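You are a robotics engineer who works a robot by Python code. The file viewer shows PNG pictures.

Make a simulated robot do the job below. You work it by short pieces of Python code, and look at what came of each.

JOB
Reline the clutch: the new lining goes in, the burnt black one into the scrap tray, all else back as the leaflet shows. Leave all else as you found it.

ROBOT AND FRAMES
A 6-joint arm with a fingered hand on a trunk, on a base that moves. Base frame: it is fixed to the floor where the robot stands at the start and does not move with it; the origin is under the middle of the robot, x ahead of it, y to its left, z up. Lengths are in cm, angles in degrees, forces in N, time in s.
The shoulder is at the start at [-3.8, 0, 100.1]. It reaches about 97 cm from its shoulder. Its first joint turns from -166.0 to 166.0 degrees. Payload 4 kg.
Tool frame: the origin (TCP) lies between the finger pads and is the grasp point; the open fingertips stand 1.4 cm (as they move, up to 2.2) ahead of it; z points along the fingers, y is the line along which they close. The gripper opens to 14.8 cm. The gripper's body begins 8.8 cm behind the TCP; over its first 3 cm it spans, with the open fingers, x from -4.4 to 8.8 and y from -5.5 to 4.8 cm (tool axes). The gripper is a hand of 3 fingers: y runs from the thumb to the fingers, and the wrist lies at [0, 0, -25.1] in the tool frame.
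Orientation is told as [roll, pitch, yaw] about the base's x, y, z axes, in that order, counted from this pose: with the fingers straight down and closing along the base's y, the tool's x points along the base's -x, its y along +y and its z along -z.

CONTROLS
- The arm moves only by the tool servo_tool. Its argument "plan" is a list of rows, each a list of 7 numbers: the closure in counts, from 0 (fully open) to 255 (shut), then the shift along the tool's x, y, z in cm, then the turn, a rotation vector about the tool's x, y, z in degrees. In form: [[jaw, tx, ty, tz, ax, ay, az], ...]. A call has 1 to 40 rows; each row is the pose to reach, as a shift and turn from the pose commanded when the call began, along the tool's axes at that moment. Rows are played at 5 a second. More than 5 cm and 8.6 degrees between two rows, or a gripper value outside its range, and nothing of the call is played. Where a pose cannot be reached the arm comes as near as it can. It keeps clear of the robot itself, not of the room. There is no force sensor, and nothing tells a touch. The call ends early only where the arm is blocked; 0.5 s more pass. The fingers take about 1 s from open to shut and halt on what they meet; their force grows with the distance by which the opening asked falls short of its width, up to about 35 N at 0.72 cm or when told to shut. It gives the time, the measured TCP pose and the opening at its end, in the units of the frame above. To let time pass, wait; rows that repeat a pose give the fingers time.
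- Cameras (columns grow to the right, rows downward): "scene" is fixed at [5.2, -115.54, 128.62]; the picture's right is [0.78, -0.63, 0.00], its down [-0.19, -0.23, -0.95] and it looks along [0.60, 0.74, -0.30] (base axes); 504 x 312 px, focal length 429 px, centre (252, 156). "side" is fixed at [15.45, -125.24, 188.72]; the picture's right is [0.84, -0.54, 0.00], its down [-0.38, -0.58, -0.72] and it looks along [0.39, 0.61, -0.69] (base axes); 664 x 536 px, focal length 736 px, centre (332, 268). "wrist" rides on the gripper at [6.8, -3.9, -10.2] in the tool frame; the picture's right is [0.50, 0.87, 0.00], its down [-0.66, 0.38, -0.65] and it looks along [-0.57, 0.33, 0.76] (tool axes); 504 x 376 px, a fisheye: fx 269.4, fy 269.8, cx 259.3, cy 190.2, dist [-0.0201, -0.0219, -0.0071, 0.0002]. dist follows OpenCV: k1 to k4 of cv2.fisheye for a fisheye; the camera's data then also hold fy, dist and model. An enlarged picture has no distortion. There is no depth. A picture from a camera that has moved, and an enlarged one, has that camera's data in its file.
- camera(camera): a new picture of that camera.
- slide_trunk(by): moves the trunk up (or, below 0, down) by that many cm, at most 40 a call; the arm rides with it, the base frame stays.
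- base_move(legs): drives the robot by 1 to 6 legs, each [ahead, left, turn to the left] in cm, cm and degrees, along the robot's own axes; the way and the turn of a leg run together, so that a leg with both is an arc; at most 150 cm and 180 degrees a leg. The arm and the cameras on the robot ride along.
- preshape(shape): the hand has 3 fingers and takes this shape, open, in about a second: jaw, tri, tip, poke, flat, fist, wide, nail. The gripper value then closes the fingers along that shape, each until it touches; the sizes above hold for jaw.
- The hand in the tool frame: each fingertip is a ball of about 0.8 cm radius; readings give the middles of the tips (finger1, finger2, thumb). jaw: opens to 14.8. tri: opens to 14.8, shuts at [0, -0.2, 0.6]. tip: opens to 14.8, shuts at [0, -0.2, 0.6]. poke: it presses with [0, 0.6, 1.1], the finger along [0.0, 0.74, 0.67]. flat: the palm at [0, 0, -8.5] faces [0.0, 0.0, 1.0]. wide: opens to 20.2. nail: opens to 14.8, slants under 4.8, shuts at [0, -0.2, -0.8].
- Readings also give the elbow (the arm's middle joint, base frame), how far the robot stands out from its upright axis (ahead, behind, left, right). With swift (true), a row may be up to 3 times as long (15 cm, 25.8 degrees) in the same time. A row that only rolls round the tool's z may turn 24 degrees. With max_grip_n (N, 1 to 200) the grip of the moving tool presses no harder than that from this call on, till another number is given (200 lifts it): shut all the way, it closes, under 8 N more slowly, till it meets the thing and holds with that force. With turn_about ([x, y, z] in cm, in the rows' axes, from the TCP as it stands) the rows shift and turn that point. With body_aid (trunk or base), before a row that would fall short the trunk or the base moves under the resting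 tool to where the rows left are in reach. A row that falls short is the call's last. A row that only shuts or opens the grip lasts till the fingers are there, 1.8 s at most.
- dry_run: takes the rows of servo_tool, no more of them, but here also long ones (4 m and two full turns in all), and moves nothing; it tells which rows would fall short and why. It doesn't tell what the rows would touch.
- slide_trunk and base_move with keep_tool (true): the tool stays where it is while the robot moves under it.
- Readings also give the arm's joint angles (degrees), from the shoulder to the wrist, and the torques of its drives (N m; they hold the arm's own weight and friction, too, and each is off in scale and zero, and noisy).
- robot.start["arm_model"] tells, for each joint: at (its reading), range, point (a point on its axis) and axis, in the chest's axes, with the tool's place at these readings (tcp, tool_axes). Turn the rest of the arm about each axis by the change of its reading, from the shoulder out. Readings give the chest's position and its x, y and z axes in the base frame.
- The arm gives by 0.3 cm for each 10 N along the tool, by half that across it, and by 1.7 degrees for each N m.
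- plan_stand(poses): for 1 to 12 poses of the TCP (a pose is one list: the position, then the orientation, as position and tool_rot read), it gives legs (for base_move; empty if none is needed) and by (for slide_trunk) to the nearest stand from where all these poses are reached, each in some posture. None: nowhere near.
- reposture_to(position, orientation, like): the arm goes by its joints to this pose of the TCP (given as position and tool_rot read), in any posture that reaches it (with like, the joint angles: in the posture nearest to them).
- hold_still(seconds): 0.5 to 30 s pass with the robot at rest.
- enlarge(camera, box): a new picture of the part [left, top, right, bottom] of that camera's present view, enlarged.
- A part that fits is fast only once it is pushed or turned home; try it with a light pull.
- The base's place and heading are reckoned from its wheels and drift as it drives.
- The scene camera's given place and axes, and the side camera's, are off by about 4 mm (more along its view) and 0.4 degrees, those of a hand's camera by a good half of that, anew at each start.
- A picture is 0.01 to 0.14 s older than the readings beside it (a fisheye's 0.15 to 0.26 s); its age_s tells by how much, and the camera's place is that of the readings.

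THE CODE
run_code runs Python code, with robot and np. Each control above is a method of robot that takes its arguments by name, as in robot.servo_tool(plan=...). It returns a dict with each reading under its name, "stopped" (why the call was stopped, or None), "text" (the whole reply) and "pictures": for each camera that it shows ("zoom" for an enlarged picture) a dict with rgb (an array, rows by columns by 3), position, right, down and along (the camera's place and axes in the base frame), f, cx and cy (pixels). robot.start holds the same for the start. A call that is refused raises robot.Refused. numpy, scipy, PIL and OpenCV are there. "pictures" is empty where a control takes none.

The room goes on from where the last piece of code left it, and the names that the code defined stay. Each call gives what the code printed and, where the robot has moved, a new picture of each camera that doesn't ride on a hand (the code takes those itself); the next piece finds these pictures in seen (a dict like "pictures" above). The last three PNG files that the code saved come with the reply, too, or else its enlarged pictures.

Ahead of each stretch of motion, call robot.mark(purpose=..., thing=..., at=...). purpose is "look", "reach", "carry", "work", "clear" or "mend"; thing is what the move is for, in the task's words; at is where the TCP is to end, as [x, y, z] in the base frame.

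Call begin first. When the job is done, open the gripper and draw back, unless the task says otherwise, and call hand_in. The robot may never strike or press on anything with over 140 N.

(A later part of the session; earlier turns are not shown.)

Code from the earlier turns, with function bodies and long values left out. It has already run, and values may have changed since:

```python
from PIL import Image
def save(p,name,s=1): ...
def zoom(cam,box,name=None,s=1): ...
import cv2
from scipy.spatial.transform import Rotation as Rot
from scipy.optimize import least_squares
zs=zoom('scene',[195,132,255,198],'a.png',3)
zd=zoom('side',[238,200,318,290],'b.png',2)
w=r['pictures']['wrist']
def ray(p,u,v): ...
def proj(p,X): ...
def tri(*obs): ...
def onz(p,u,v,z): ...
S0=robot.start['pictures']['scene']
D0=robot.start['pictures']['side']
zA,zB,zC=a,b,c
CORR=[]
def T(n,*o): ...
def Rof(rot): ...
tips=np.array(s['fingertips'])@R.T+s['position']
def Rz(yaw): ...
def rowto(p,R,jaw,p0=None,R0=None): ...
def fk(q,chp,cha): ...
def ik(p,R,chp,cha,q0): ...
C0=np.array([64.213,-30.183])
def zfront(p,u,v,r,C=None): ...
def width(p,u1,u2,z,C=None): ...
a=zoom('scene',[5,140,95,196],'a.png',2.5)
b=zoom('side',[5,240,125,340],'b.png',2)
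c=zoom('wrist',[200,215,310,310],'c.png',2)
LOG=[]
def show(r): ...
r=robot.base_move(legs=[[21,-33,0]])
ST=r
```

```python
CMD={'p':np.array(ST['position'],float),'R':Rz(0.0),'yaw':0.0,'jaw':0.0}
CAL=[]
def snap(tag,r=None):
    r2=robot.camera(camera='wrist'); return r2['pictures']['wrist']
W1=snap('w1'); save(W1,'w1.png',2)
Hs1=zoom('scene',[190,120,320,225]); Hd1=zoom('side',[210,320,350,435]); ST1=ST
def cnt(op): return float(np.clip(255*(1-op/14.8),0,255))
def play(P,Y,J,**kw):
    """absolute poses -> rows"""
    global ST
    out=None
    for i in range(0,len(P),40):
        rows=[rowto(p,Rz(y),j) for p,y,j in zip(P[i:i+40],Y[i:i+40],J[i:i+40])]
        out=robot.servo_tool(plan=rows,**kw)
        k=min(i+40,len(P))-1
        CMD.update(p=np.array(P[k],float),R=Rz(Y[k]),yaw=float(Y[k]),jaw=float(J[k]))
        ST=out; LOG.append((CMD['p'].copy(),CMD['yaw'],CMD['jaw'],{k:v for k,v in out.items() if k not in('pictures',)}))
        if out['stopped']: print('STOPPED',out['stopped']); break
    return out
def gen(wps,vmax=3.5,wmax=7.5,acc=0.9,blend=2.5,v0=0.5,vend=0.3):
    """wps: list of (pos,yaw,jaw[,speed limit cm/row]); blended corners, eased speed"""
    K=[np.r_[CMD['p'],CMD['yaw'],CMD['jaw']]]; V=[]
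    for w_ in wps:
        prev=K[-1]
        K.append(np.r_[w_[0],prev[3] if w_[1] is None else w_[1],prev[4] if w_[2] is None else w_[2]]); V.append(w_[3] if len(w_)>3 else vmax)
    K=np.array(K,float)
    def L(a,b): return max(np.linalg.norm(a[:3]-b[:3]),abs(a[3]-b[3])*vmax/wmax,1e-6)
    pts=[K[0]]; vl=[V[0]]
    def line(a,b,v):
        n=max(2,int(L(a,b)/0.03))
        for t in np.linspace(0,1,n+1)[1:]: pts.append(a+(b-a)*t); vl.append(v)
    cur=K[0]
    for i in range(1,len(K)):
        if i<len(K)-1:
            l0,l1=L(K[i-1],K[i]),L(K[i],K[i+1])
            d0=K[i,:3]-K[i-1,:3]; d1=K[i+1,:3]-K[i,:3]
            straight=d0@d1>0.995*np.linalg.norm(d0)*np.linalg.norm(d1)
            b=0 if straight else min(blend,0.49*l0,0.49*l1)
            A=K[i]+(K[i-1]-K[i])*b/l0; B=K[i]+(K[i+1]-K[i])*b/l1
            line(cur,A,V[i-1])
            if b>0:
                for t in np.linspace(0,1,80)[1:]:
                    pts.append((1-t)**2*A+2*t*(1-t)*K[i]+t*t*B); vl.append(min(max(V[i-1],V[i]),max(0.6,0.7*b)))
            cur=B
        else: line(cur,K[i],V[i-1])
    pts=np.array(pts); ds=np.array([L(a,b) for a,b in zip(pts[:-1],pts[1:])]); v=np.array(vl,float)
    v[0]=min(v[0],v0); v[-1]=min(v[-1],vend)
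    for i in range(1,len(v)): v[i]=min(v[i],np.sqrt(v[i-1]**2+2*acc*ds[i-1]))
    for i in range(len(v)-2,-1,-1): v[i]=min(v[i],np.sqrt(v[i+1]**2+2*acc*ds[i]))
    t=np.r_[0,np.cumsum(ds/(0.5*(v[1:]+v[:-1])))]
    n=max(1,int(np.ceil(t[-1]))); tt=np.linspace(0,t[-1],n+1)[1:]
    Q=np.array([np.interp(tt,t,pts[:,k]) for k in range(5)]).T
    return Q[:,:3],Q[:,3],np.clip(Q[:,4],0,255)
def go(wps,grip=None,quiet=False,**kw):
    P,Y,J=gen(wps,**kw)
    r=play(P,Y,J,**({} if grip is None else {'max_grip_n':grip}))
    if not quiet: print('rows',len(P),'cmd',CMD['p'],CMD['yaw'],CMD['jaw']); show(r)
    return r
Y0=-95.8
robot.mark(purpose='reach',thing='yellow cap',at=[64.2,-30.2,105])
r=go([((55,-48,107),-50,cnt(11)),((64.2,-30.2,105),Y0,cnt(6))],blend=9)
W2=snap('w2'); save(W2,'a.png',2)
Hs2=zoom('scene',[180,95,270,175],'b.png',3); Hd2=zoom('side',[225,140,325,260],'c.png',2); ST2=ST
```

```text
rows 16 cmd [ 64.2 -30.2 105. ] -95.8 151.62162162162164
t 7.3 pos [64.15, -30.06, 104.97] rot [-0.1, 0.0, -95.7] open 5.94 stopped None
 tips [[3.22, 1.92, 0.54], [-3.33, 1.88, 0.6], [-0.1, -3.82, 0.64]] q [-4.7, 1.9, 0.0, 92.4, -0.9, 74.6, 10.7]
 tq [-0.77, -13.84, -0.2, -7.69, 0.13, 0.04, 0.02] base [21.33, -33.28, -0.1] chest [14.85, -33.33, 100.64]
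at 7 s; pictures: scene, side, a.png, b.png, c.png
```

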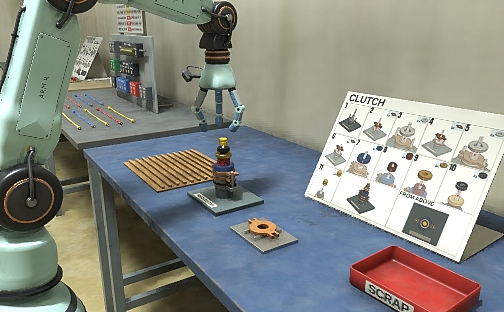

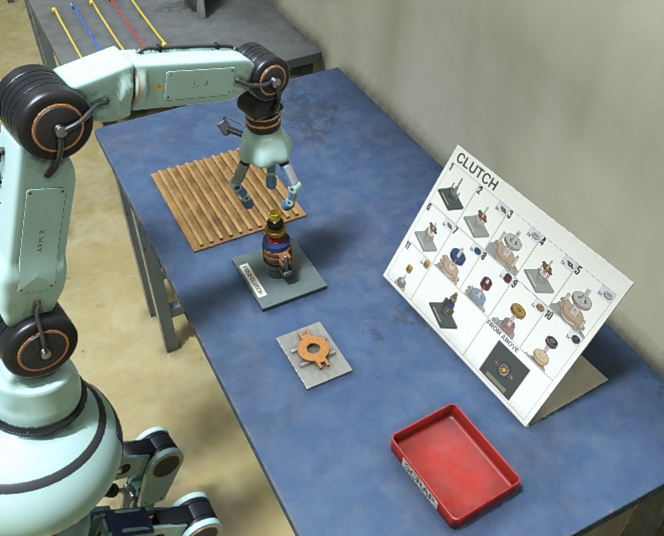

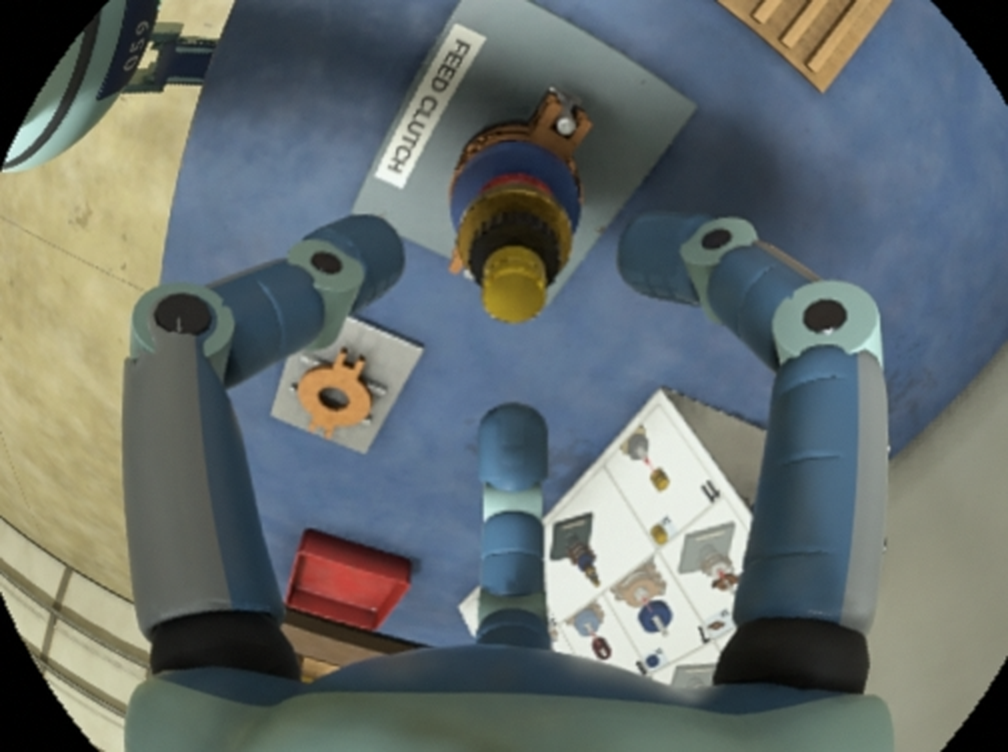

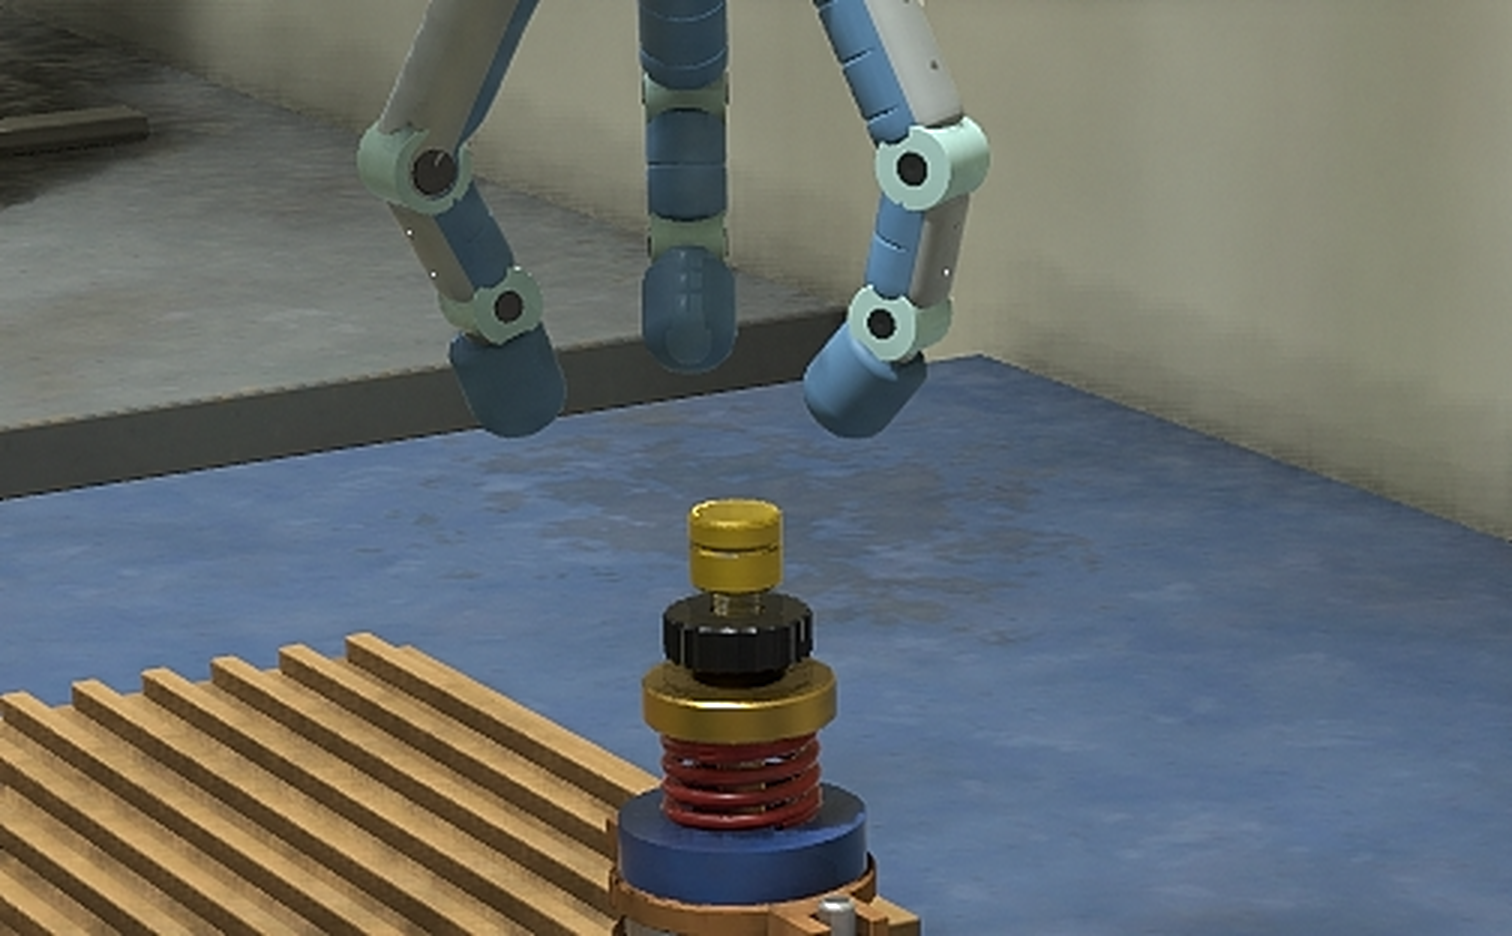

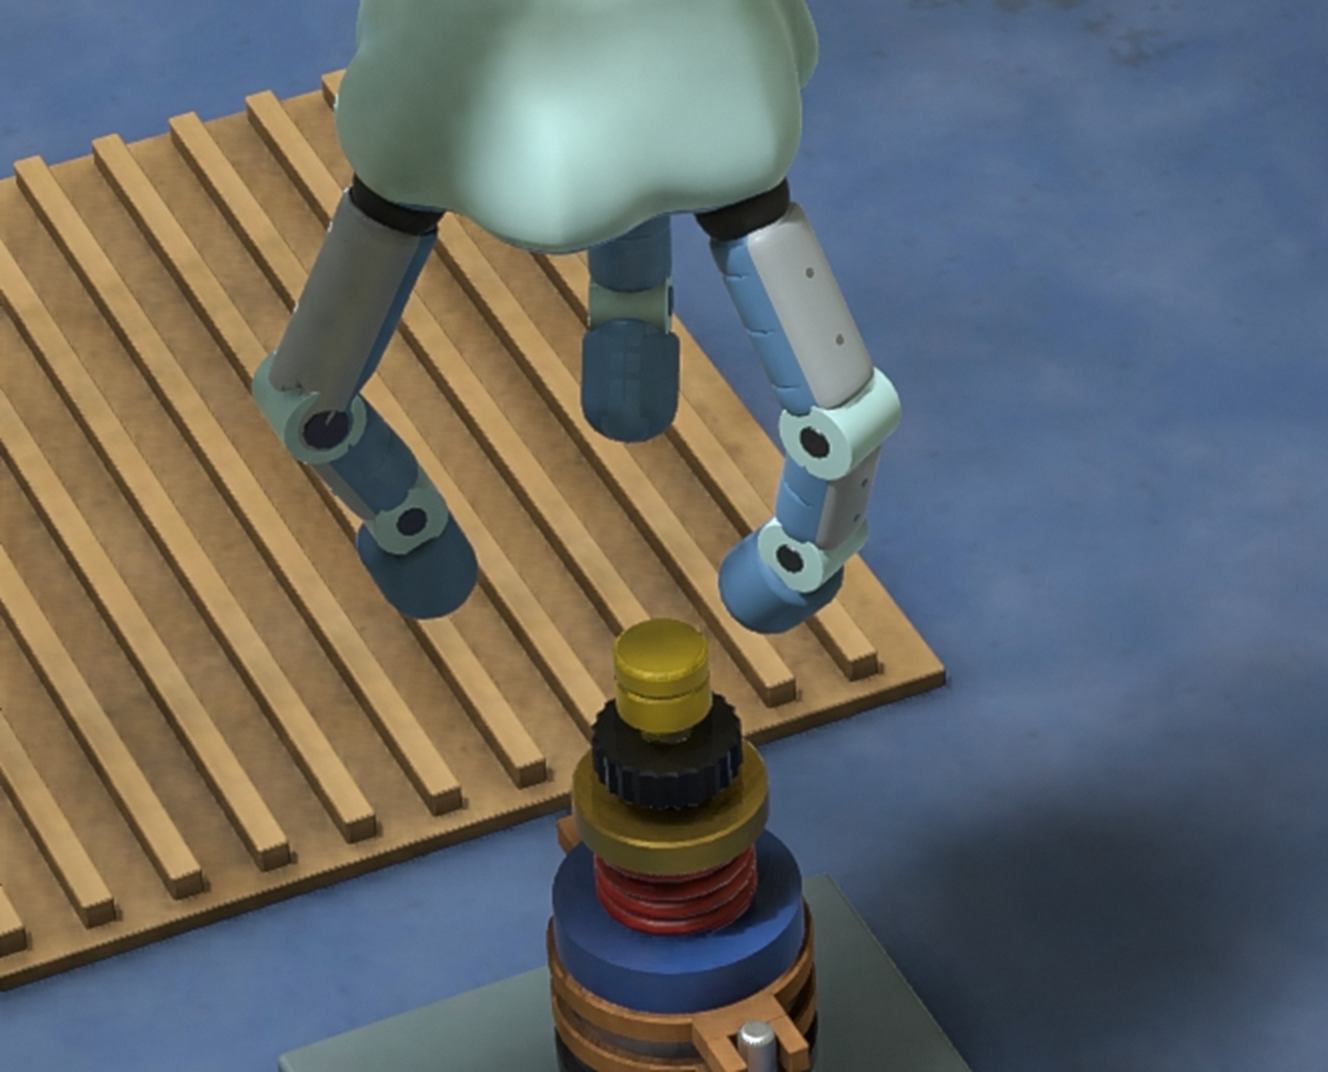

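```python
Wa=zoom('wrist',[170,0,360,175],'a.png',2)
Wb=zoom('wrist',[125,150,225,235],'b.png',2)
Wc=zoom('wrist',[330,0,460,70],'c.png',2)
print(Wa['rgb'].shape, {k:v for k,v in Wa.items() if k!='rgb'})
```

```text
(504, 504, 3) {'position': array([ 60.95, -22.93, 115.2 ]), 'right': array([ 0.911,  0.411, -0.002]), 'down': array([ 0.313, -0.689,  0.653]), 'along': array([ 0.267, -0.596, -0.757]), 'f': 538.1, 'cx': 234.4, 'cy': 521.1, 'age_s': 0.172}
at 7 s; pictures: a.png, b.png, c.png
```

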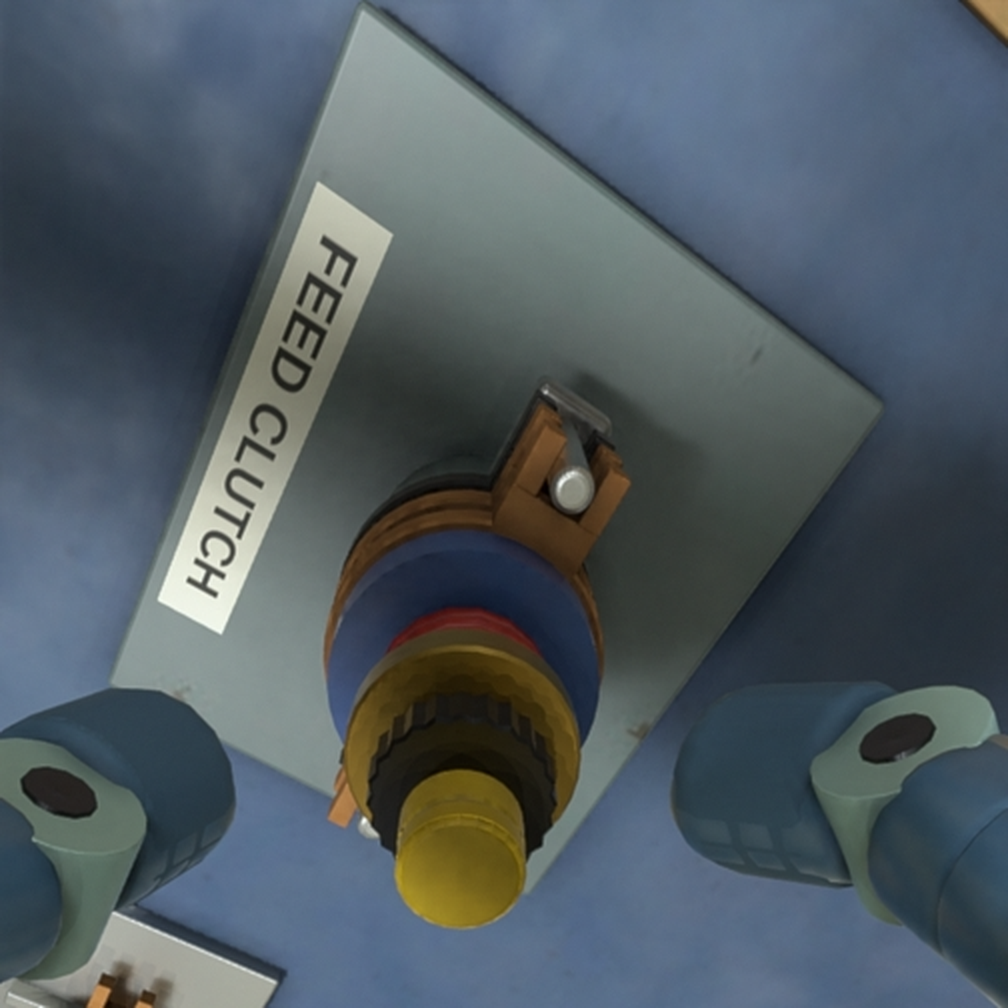

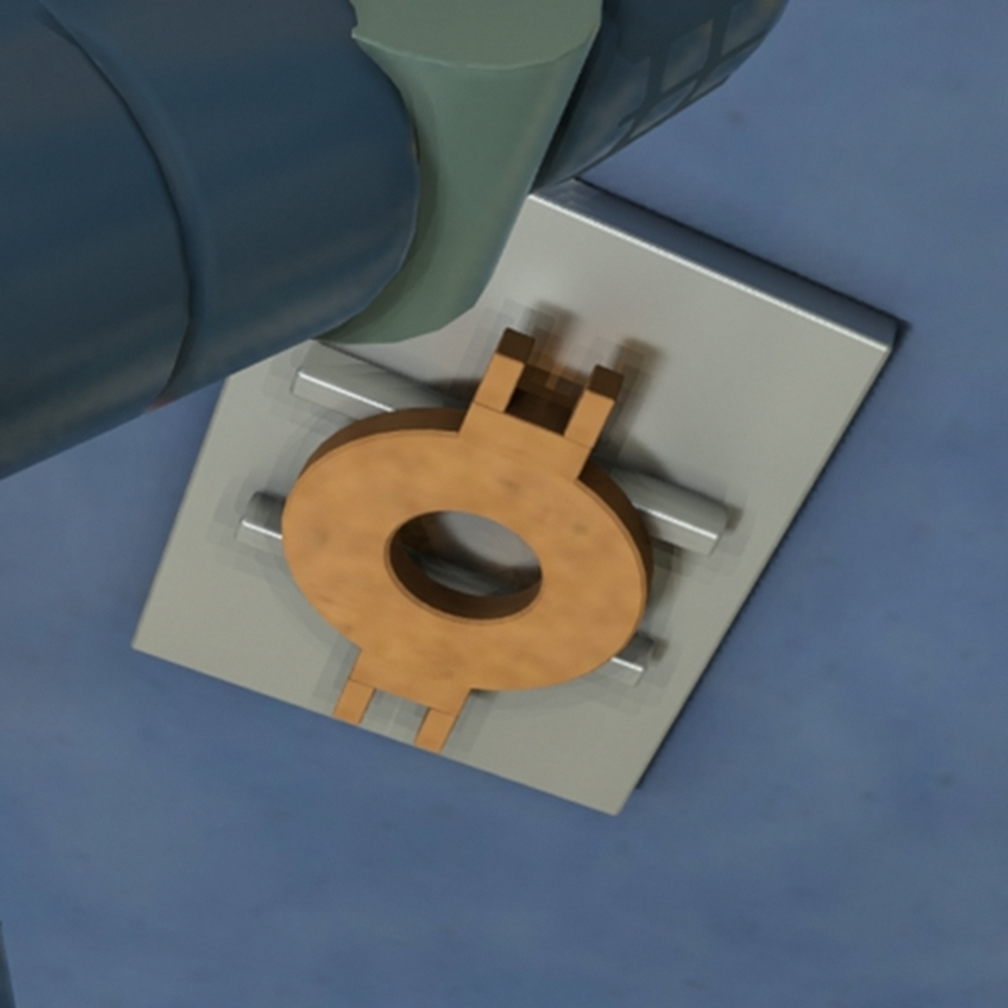

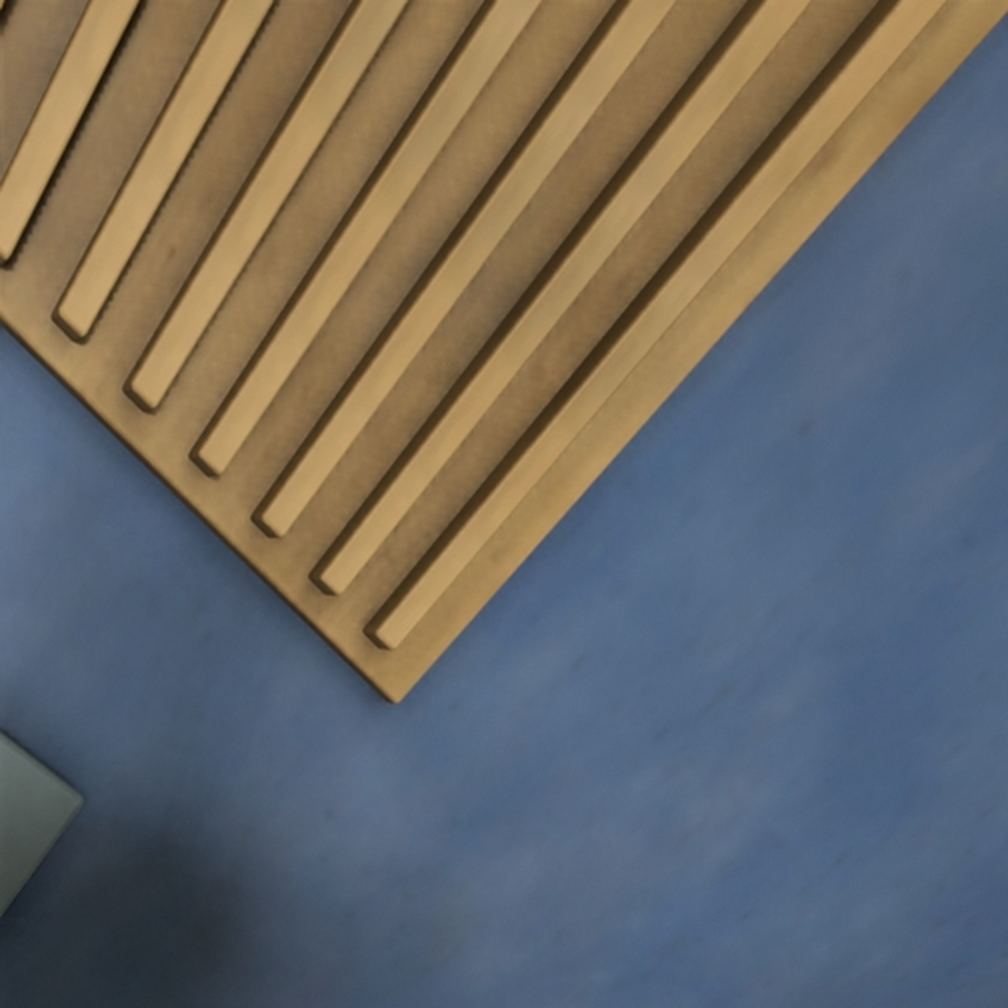

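```python
save(W1,'a.png',2.5)
Bs=zoom('scene',[185,170,270,220],'b.png',2.5)
Bd=zoom('side',[228,232,332,315],'c.png',2)
```

```text
at 7 s; pictures: a.png, b.png, c.png
```

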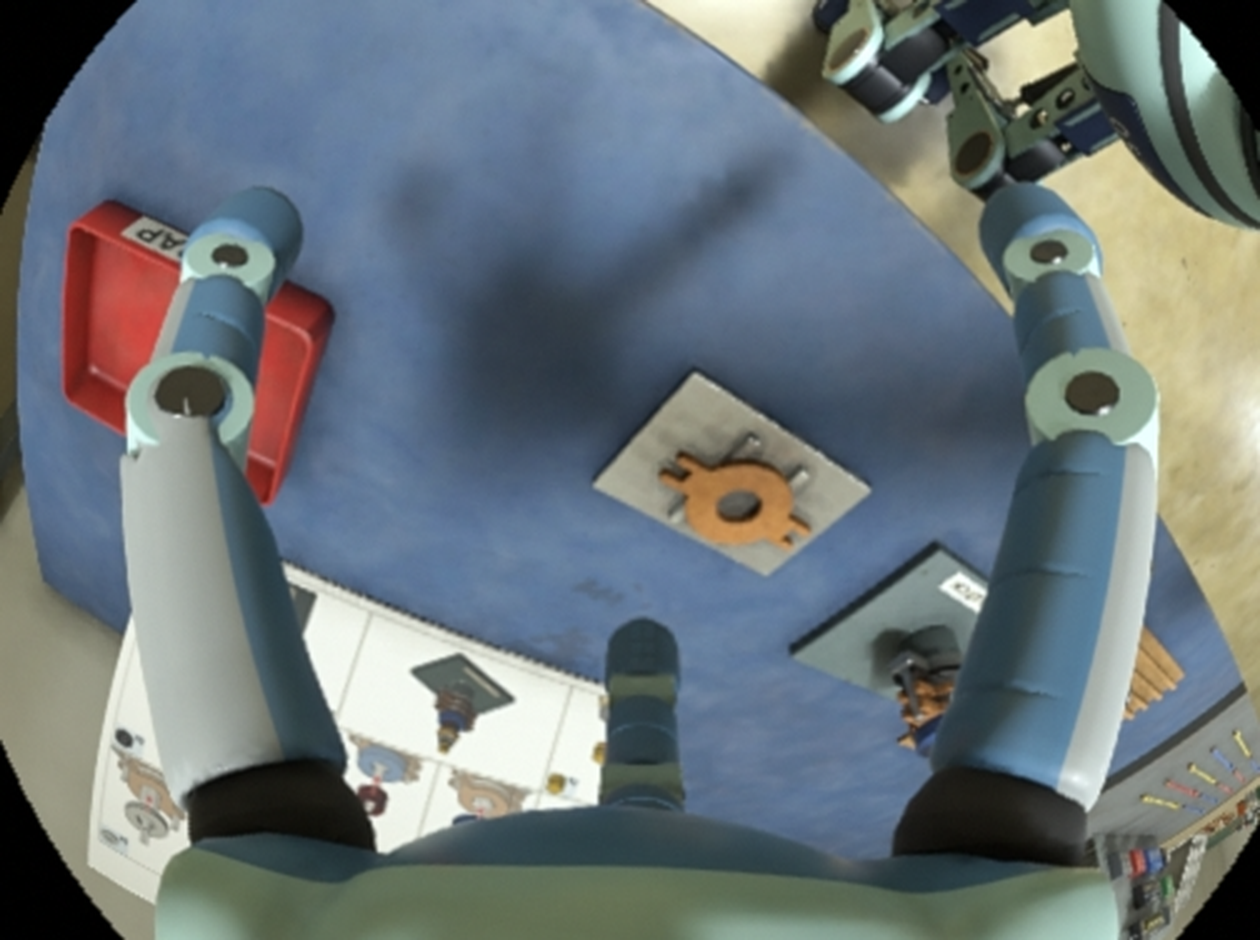

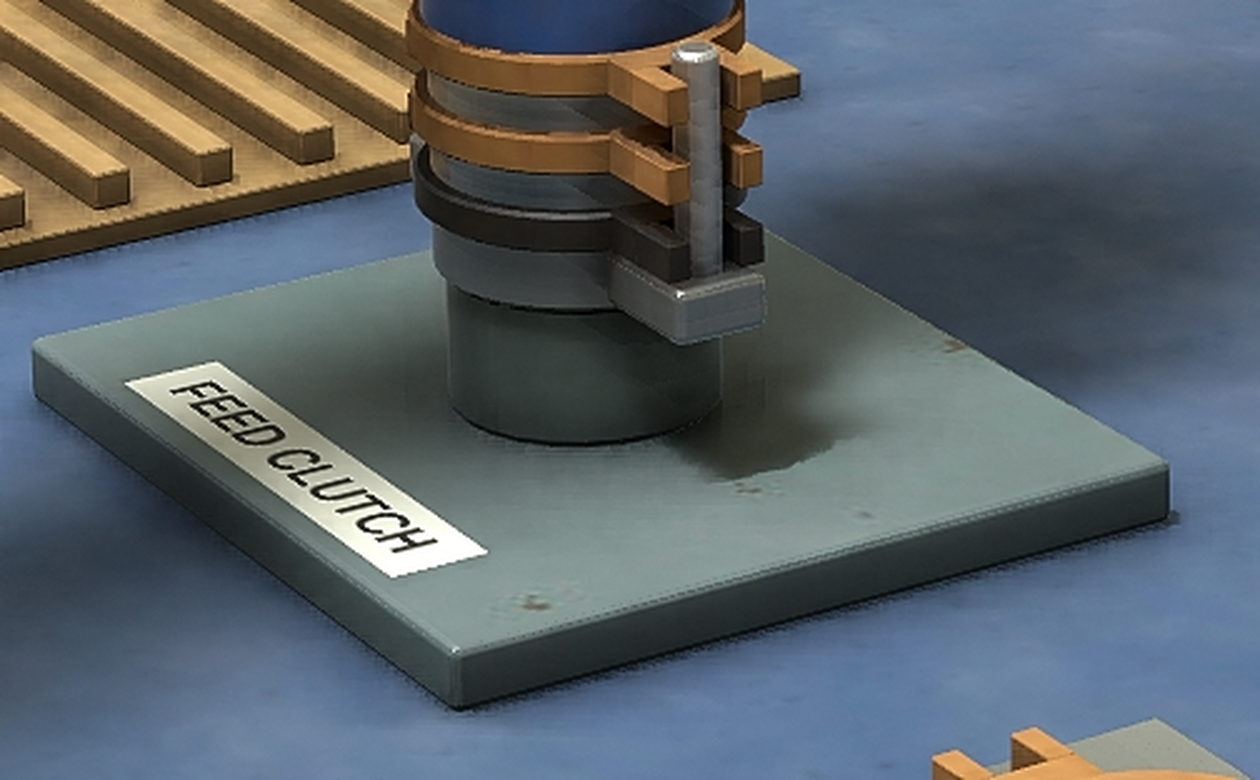

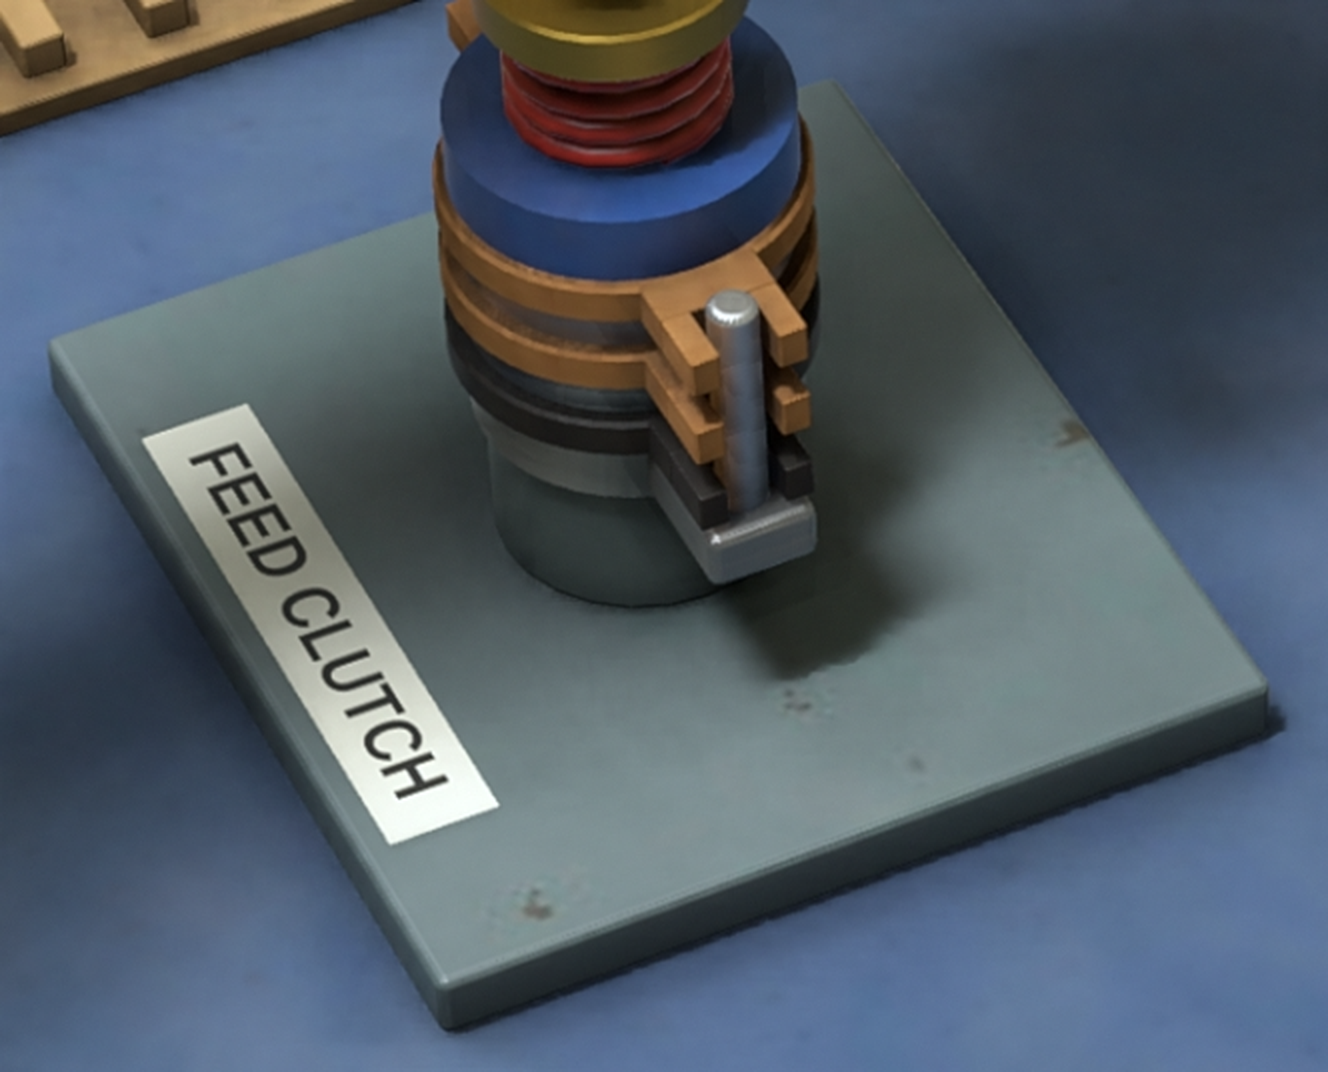

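```python
OBS={}
def ob(n,cam,p,u,v,s,sig=1.5): OBS.setdefault(n,[]).append((cam,{k:x for k,x in p.items() if k!='rgb'},u/s,v/s,sig/s))
for n,o in CORR:
    ob(n,'scene',*o[0],1,0.7); ob(n,'side',*o[1],1,0.9)
for n,a_,b_,c_ in [('lab1',(317,182),(123,382),(141,439)),('lab2',(393,234),(217,362),(246,403)),('lab3',(221,635),(489,551),(499,805)),('lab4',(157,601),(393,578),(392,844))]:
    ob(n,'wrist',Wa,*a_,2); ob(n,'scene',Bs,*b_,2.5); ob(n,'side',Bd,*c_,2)
ob('cap','wrist',Wa,461,869,2,3); ob('cap','scene',zs,731,99,3,3); ob('cap','side',zd,624,150,2,3)
ob('pinS','scene',Bs,695,50,2.5,2); ob('pinS','side',Bd,731,304,2,2)
ob('rack BR','wrist',Wc,397,701,2,2); ob('slat6 R','wrist',Wc,143,399,2,3)
ob('slat10 R','wrist',Wc,384,637,2,3); ob('slat10 R','side',zC,1157,653,2,2)
for n,uv in [('card BL',(888,347)),('card BR',(618,814)),('card FR',(133,645)),('new c',(465,565)),('new p1',(334,717)),('new p2',(439,752)),('new p3',(496,355)),('new p4',(615,400))]: ob(n,'wrist',Wb,*uv,2,2.5)
for n,uv in [('card FR',(696,371)),('card BR',(594,485)),('card BL',(768,575)),('card FL',(871,490))]: ob(n,'wrist',W1,*uv,2.5,3)
# hand features (tool frame)
HOB=[('td',+1,'scene',Hs2,508/3,305/3),('td',+1,'side',Hd2,412/2,521/2),('td',-1,'wrist',Wa,58/2,791/2),
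     ('tm',+1,'scene',Hs2,433/3,171/3),('tm',+1,'side',Hd2,324/2,429/2),('tm',-1,'wrist',W2,182/2,314/2),
     ('fd2',0,'scene',Hs2,881/3,322/3),('fd2',0,'side',Hd2,789/2,558/2),('fd1',0,'wrist',Wa,897/2,737/2),
     ('fm2',0,'scene',Hs2,912/3,169/3),('fm2',0,'side',Hd2,814/2,442/2),('fm1',0,'wrist',W2,825/2,316/2)]
CE={'scene':np.zeros(6),'side':np.zeros(6),'wrist':np.zeros(6)}
def fix(p,cam,e=None):
    e=CE[cam] if e is None else e
    B=np.array([p['right'],p['down'],p['along']]).T
    U,_,Vt=np.linalg.svd(B); B=U@Vt
    B2=B@Rot.from_rotvec(np.radians(e[3:])).as_matrix()
    q=dict(p); q['position']=p['position']+B@e[:3]; q['right'],q['down'],q['along']=B2.T
    return q
names=list(OBS); X0=np.array([tri(*[(o[1],o[2],o[3]) for o in OBS[n]])[0] for n in names])
R2=Rof(ST2['tool_rot']); p2=np.array(ST2['position'])
def handpt(n,s,h):
    if n[0]=='t':
        r_,z_,w_=h[0:3] if n=='td' else h[3:6]
        return np.array([-s*w_,-r_,z_])
    r_,z_,w_=h[6:9] if n[1]=='d' else h[9:12]
    a=np.radians(30); v=np.array([r_*np.cos(a)+w_*np.sin(a),r_*np.sin(a)-w_*np.cos(a),z_])
    if n[2]=='2': v[0]*=-1
    return v
GROUPS=[['lab1','lab2','lab3','lab4'],['rack FL','rack FR','rack BR','rack BL'],['slat0 R','slat0 L','slat10 L','slat6 R','slat10 R'],['card FL','card FR','card BR','card BL'],['new c','new p1','new p2','new p3','new p4']]
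def res(x):
    E={'scene':x[:6],'side':x[6:12],'wrist':x[12:18]}; h=x[18:30]; X=x[30:].reshape(-1,3); out=[]
    for n,P in zip(names,X):
        for cam,p,u,v,sg in OBS[n]: out+=list((proj(fix(p,cam,E[cam]),P)[0]-[u,v])/sg)
    for n,s,cam,p,u,v in HOB:
        out+=list((proj(fix(p,cam,E[cam]),p2+R2@handpt(n,s,h))[0]-[u,v])/(2 if cam=='wrist' else 1.0))
    for g in GROUPS:
        z=np.array([X[names.index(n)][2] for n in g]); out+=list((z-z.mean())/0.03)
    out+=list(x[:3]/1)+list(x[3:6]/0.5)+list(x[6:9]/1)+list(x[9:12]/0.5)+list(x[12:15]/0.2)+list(x[15:18]/0.2)
    out+=list((h[[2,5,8,11]]-0.95)/0.1)
    return np.array(out)
x0=np.r_[np.zeros(18),[4.5,-1,.9,6,-4,.9,4.5,-1,.9,6,-4,.9],X0.ravel()]
sol=least_squares(res,x0); x=sol.x
print('rms',np.sqrt(np.mean(sol.fun**2)),np.abs(sol.fun).max())
CE={'scene':x[:6],'side':x[6:12],'wrist':x[12:18]}; print(CE); print(x[18:30].reshape(4,3))
PT=dict(zip(names,x[30:].reshape(-1,3)))
for n in names: print(n,PT[n])
cov=np.linalg.inv(sol.jac.T@sol.jac); i=30+3*names.index('cap'); print(np.sqrt(np.diag(cov)[i:i+3]))
print('pinN',onz(fix(Wa,'wrist'),572/2,490/2,PT['pinS'][2]))
```

```text
rms 0.3342415690609776 1.0848285419867159
{'scene': array([ 0.296,  0.043, -0.961,  0.181,  0.18 ,  0.22 ]), 'side': array([ 0.288,  0.284, -1.079,  0.068,  0.276,  0.103]), 'wrist': array([ 0.12 ,  0.033,  0.07 , -0.152,  0.014, -0.01 ])}
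[[ 4.662 -1.332  0.868]
 [ 6.316 -4.299  0.945]
 [ 5.198 -0.928  0.925]
 [ 5.989 -4.218  0.963]]
rack FL [56.094 14.209 85.079]
rack FR [ 53.128 -15.597  85.074]
rack BR [ 78.995 -18.262  85.072]
rack BL [82.073 11.611 85.078]
slat0 R [ 55.045 -15.418  85.893]
slat0 L [58.07  13.618 85.899]
slat10 L [80.088 11.324 85.898]
slat6 R [ 68.3   -16.71   85.899]
card FL [ 55.503 -45.903  85.377]
card FR [ 54.2   -58.773  85.377]
card BR [ 63.094 -59.665  85.389]
card BL [ 64.409 -46.762  85.38 ]
new c [ 59.297 -52.752  86.911]
new p1 [ 57.913 -57.26   86.917]
new p2 [ 59.733 -57.458  86.9  ]
new p3 [ 58.844 -48.101  86.921]
new p4 [ 60.689 -48.289  86.901]
lab1 [ 58.563 -25.384  85.842]
lab2 [ 60.377 -25.555  85.826]
lab3 [ 59.352 -35.581  85.856]
lab4 [ 57.565 -35.41   85.841]
cap [ 64.579 -31.005 101.046]
pinS [ 64.155 -35.038  93.461]
slat10 R [ 77.024 -17.541  85.898]
[0.07  0.047 0.207]
pinN [ 64.976 -27.035  93.461]
at 7 s; pictures: none, as the robot has not moved
```

```python
C0=np.array([64.57,-31.02])
zsf=fix(zs,'scene')
for n,v,r in [('cap top',116,1.0),('cap bot',193,1.0),('nut top',243,1.6),('knurl bot',290,1.6),('boss bot',308,1.0),('wash top',330,2.1),('wash bot',375,2.1),('spring bot',480,1.6),('blue top',507,2.7),('blue bot',571,2.7),('L3 top',581,2.9),('L3 bot',612,2.9),('S2 bot',647,2.7),('L2 top',656,2.9),('L2 bot',686,2.9),('S1 bot',721,2.7),('L1 top',729,2.9),('L1 bot',760,2.9),('fl bot',817,2.6)]:
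    print(n,round(zfront(zsf,738/3,v/3,r),2),end='; ')
def tipsW(s=None):
    s=ST if s is None else s
    return np.array(s['fingertips'])@Rof(s['tool_rot']).T+s['position']
def overlay(p,cam,name,s=2,balls=(),circles=(),pts=(),crop=None):
    q=fix(p,cam); im=cv2.resize(np.asarray(p['rgb']).astype(np.uint8),None,fx=s,fy=s,interpolation=cv2.INTER_CUBIC)
    th=np.linspace(0,2*np.pi,90)
    def pl(X,col): cv2.polylines(im,[np.round((proj(q,X)*s-0.5)*16).astype(np.int32)],False,col,1,cv2.LINE_AA,4)
    for c,r in balls:
        d=c-q['position']; d/=np.linalg.norm(d); a=np.cross(d,[0,0,1.]); a/=np.linalg.norm(a); b=np.cross(d,a)
        pl(c+r*(np.outer(np.cos(th),a)+np.outer(np.sin(th),b)),(255,0,0))
    for c,r in circles: pl(np.asarray(c)+r*np.c_[np.cos(th),np.sin(th),0*th],(0,255,0))
    for c in pts:
        u=proj(q,c)[0]*s; cv2.drawMarker(im,(int(u[0]),int(u[1])),(255,0,255),cv2.MARKER_CROSS,14,1)
    if crop: im=im[crop[1]:crop[3],crop[0]:crop[2]]
    Image.fromarray(im).save(name)
B=[(t,0.8) for t in tipsW()]
overlay(zoom('scene',[192,112,248,146]),'scene','a.png',2.5,B)
overlay(zoom('wrist',[130,90,380,260]),'wrist','b.png',2.2,B)
overlay(zoom('side',[232,165,312,225]),'side','c.png',2,B)
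```

```text
cap top 101.02; cap bot 99.62; nut top 98.88; knurl bot 98.02; boss bot 97.5; wash top 97.44; wash bot 96.61; spring bot 94.49; blue top 94.36; blue bot 93.17; L3 top 93.05; L3 bot 92.47; S2 bot 91.74; L2 top 91.65; L2 bot 91.08; S1 bot 90.34; L1 top 90.27; L1 bot 89.68; fl bot 88.47;
at 7 s; pictures: a.png, b.png, c.png
```

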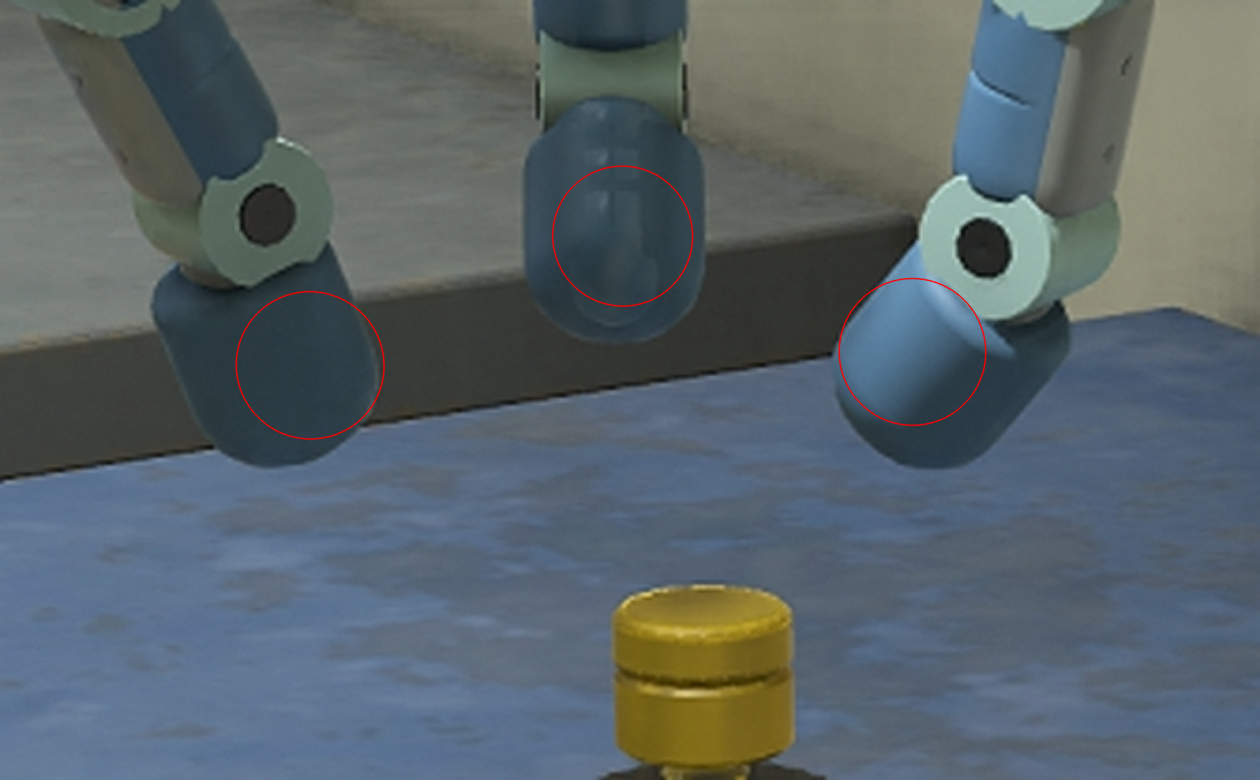

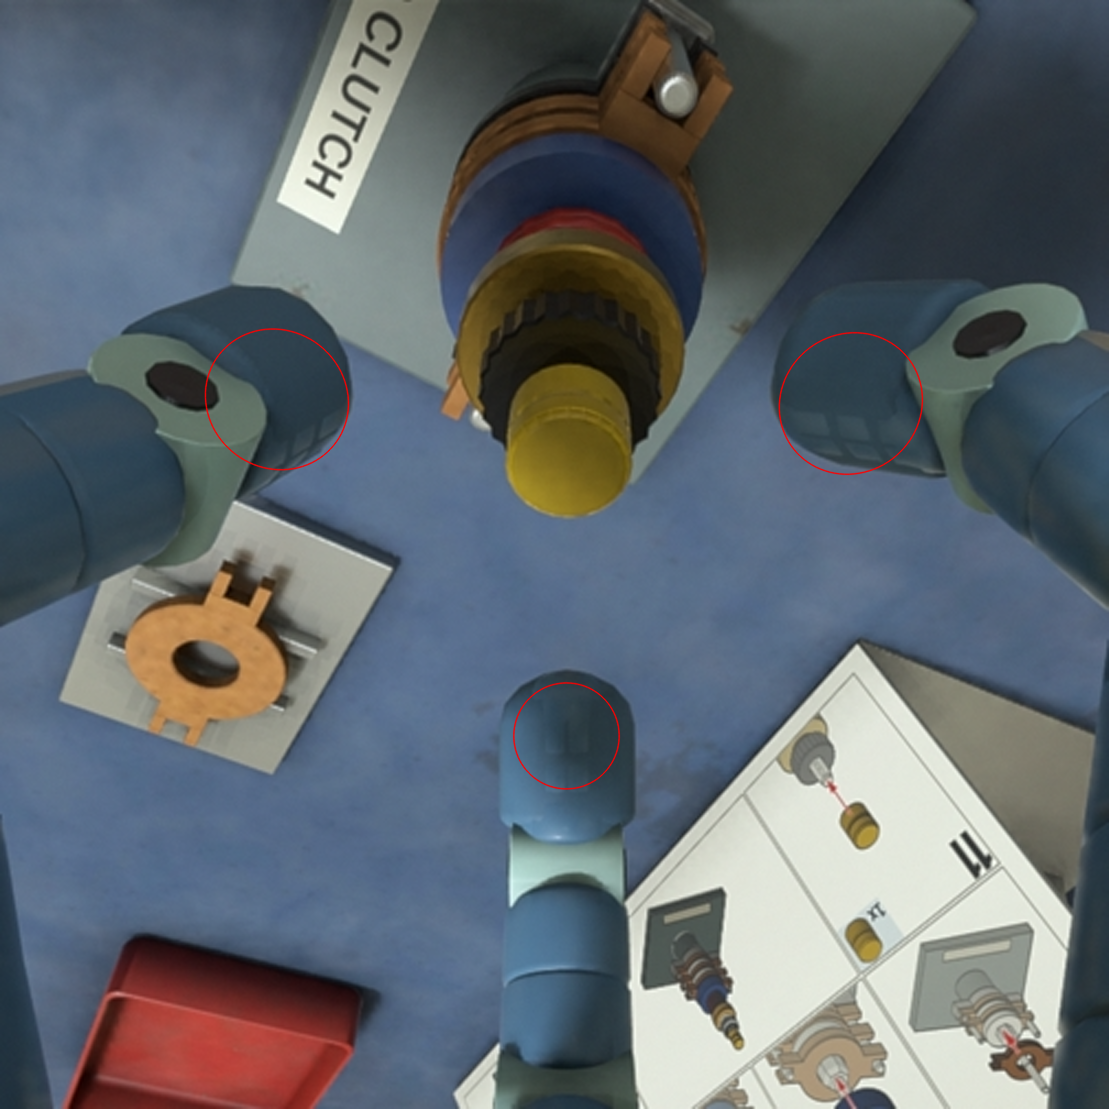

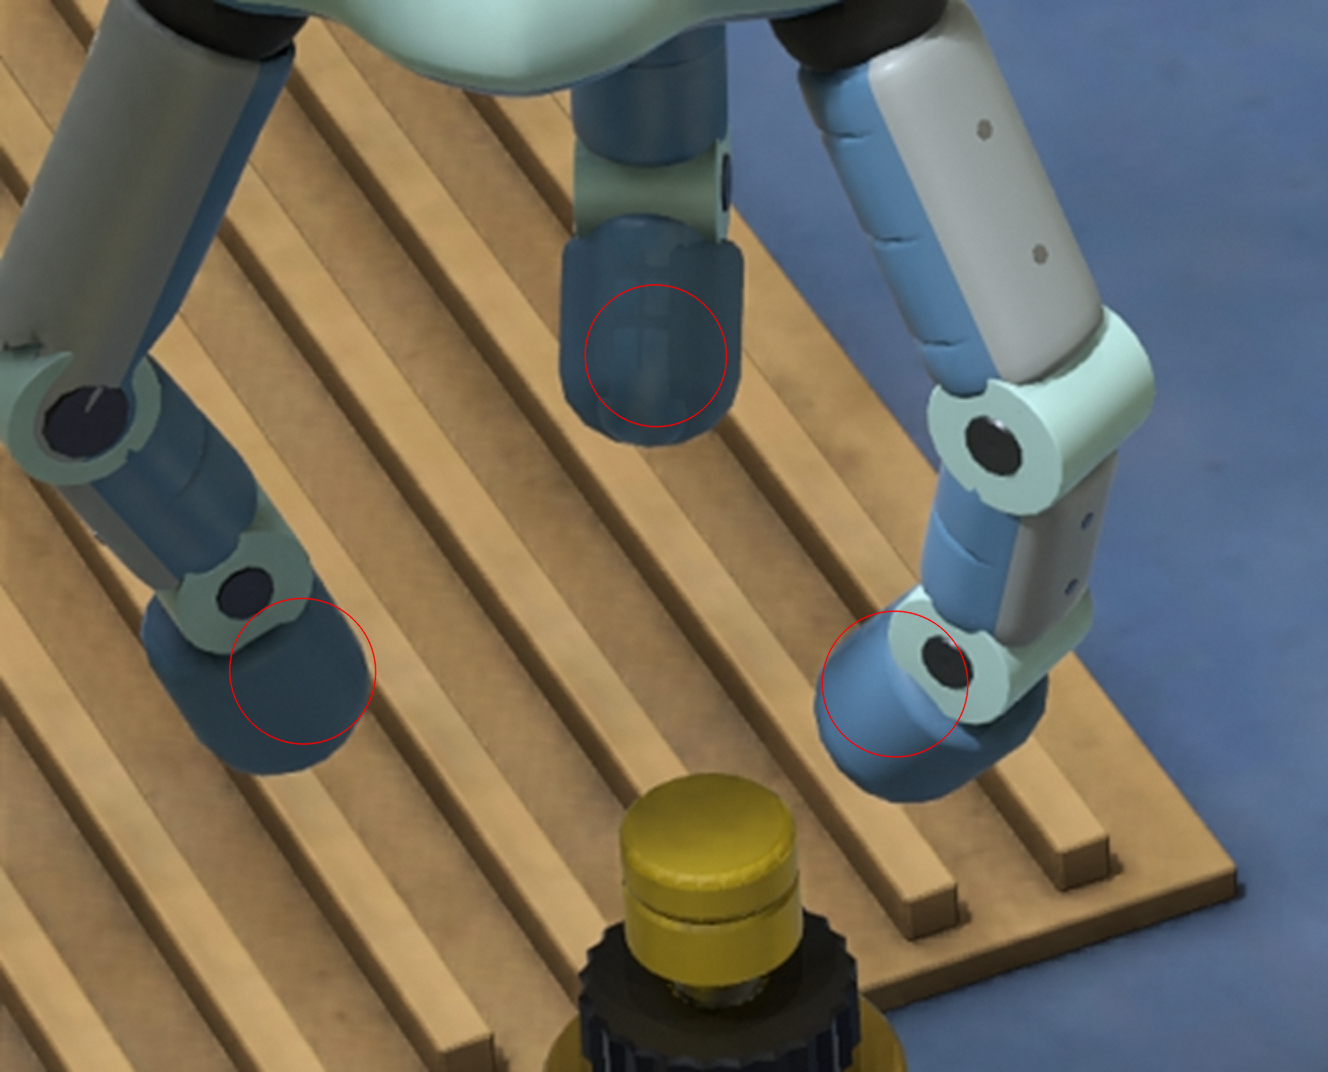

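```python
def hold(j,n=3,grip=None,quiet=False):
    r=play([CMD['p']]*n,[CMD['yaw']]*n,[j]*n,**({} if grip is None else {'max_grip_n':grip}))
    if not quiet: show(r); print(' circ',circ())
    return r
def circ(s=None):
    s=ST if s is None else s
    t=np.array(s['fingertips'])
    A=np.c_[2*t[:,:2],np.ones(3)]; c=np.linalg.solve(A,(t[:,:2]**2).sum(1)); r=np.sqrt(c[2]+c[0]**2+c[1]**2)
    W=Rof(s['tool_rot'])@np.r_[c[:2],t[:,2].mean()]+s['position']
    return c[:2].round(2),round(2*(r-0.8),2),W.round(2)
def look(z,half=4.0,c=None,names=('a.png','b.png','c.png'),balls=False,wbox=(170,70,345,245)):
    c=C0 if c is None else c
    X=np.r_[c[:2],z]; out=[]
    B=[(t,0.8) for t in tipsW()] if balls else []
    for cam,P0,nm,s in (('scene',S0,names[0],2.2),('side',D0,names[1],1.5)):
        u=proj(fix(P0,cam),X)[0]; k=P0['f']/((X-P0['position'])@P0['along'])*half
        H,Wd=P0['rgb'].shape[:2]; asp=Wd/H
        ky=max(k,H/12); kx=ky*asp
        p=zoom(cam,[int(max(0,u[0]-kx)),int(max(0,u[1]-ky)),int(min(Wd,u[0]+kx)),int(min(H,u[1]+ky))]); out.append(p)
        if nm: overlay(p,cam,nm,s,B)
    p=zoom('wrist',list(wbox)); out.append(p)
    if names[2]: overlay(p,'wrist',names[2],1.8,B)
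    return out
AX=np.array([64.60,-31.10])   # commanded xy for the shaft axis
robot.mark(purpose='reach',thing='yellow cap',at=[*AX,101.25])
r=go([((*AX,103.2),None,cnt(4.2)),((*AX,101.25),None,cnt(3.6))],vmax=1.5)
r=hold(255,1,grip=20)
L=look(101,balls=True)
```

```text
rows 6 cmd [ 64.6  -31.1  101.25] -95.8 192.972972972973
t 9.0 pos [64.52, -31.1, 101.32] rot [-0.1, 0.1, -95.6] open 3.54 stopped None
 tips [[2.21, 1.37, 0.54], [-2.21, 1.25, 0.64], [-0.02, -2.63, 0.61]] q [-3.2, 3.6, 0.0, 96.2, -0.6, 69.0, 9.2]
 tq [-0.77, -14.93, -0.45, -6.99, 0.04, 0.06, 0.1] base [21.33, -33.28, -0.1] chest [14.85, -33.33, 100.64]
t 10.3 pos [64.48, -31.06, 101.27] rot [-0.1, 0.1, -95.8] open 1.47 stopped None
 tips [[1.2, 0.65, 0.52], [-1.37, 0.77, 0.6], [0.02, -1.35, 0.61]] q [-3.3, 3.6, 0.0, 96.3, -0.6, 68.9, 9.2]
 tq [-0.6, -15.75, -0.68, -8.6, -0.22, -0.3, 0.05] base [21.32, -33.28, -0.1] chest [14.84, -33.32, 100.64]
 circ (array([-0.11,  0.08]), np.float64(1.27), array([ 64.54, -31.18, 100.69]))
at 10 s; pictures: scene, side, a.png, b.png, c.png
```

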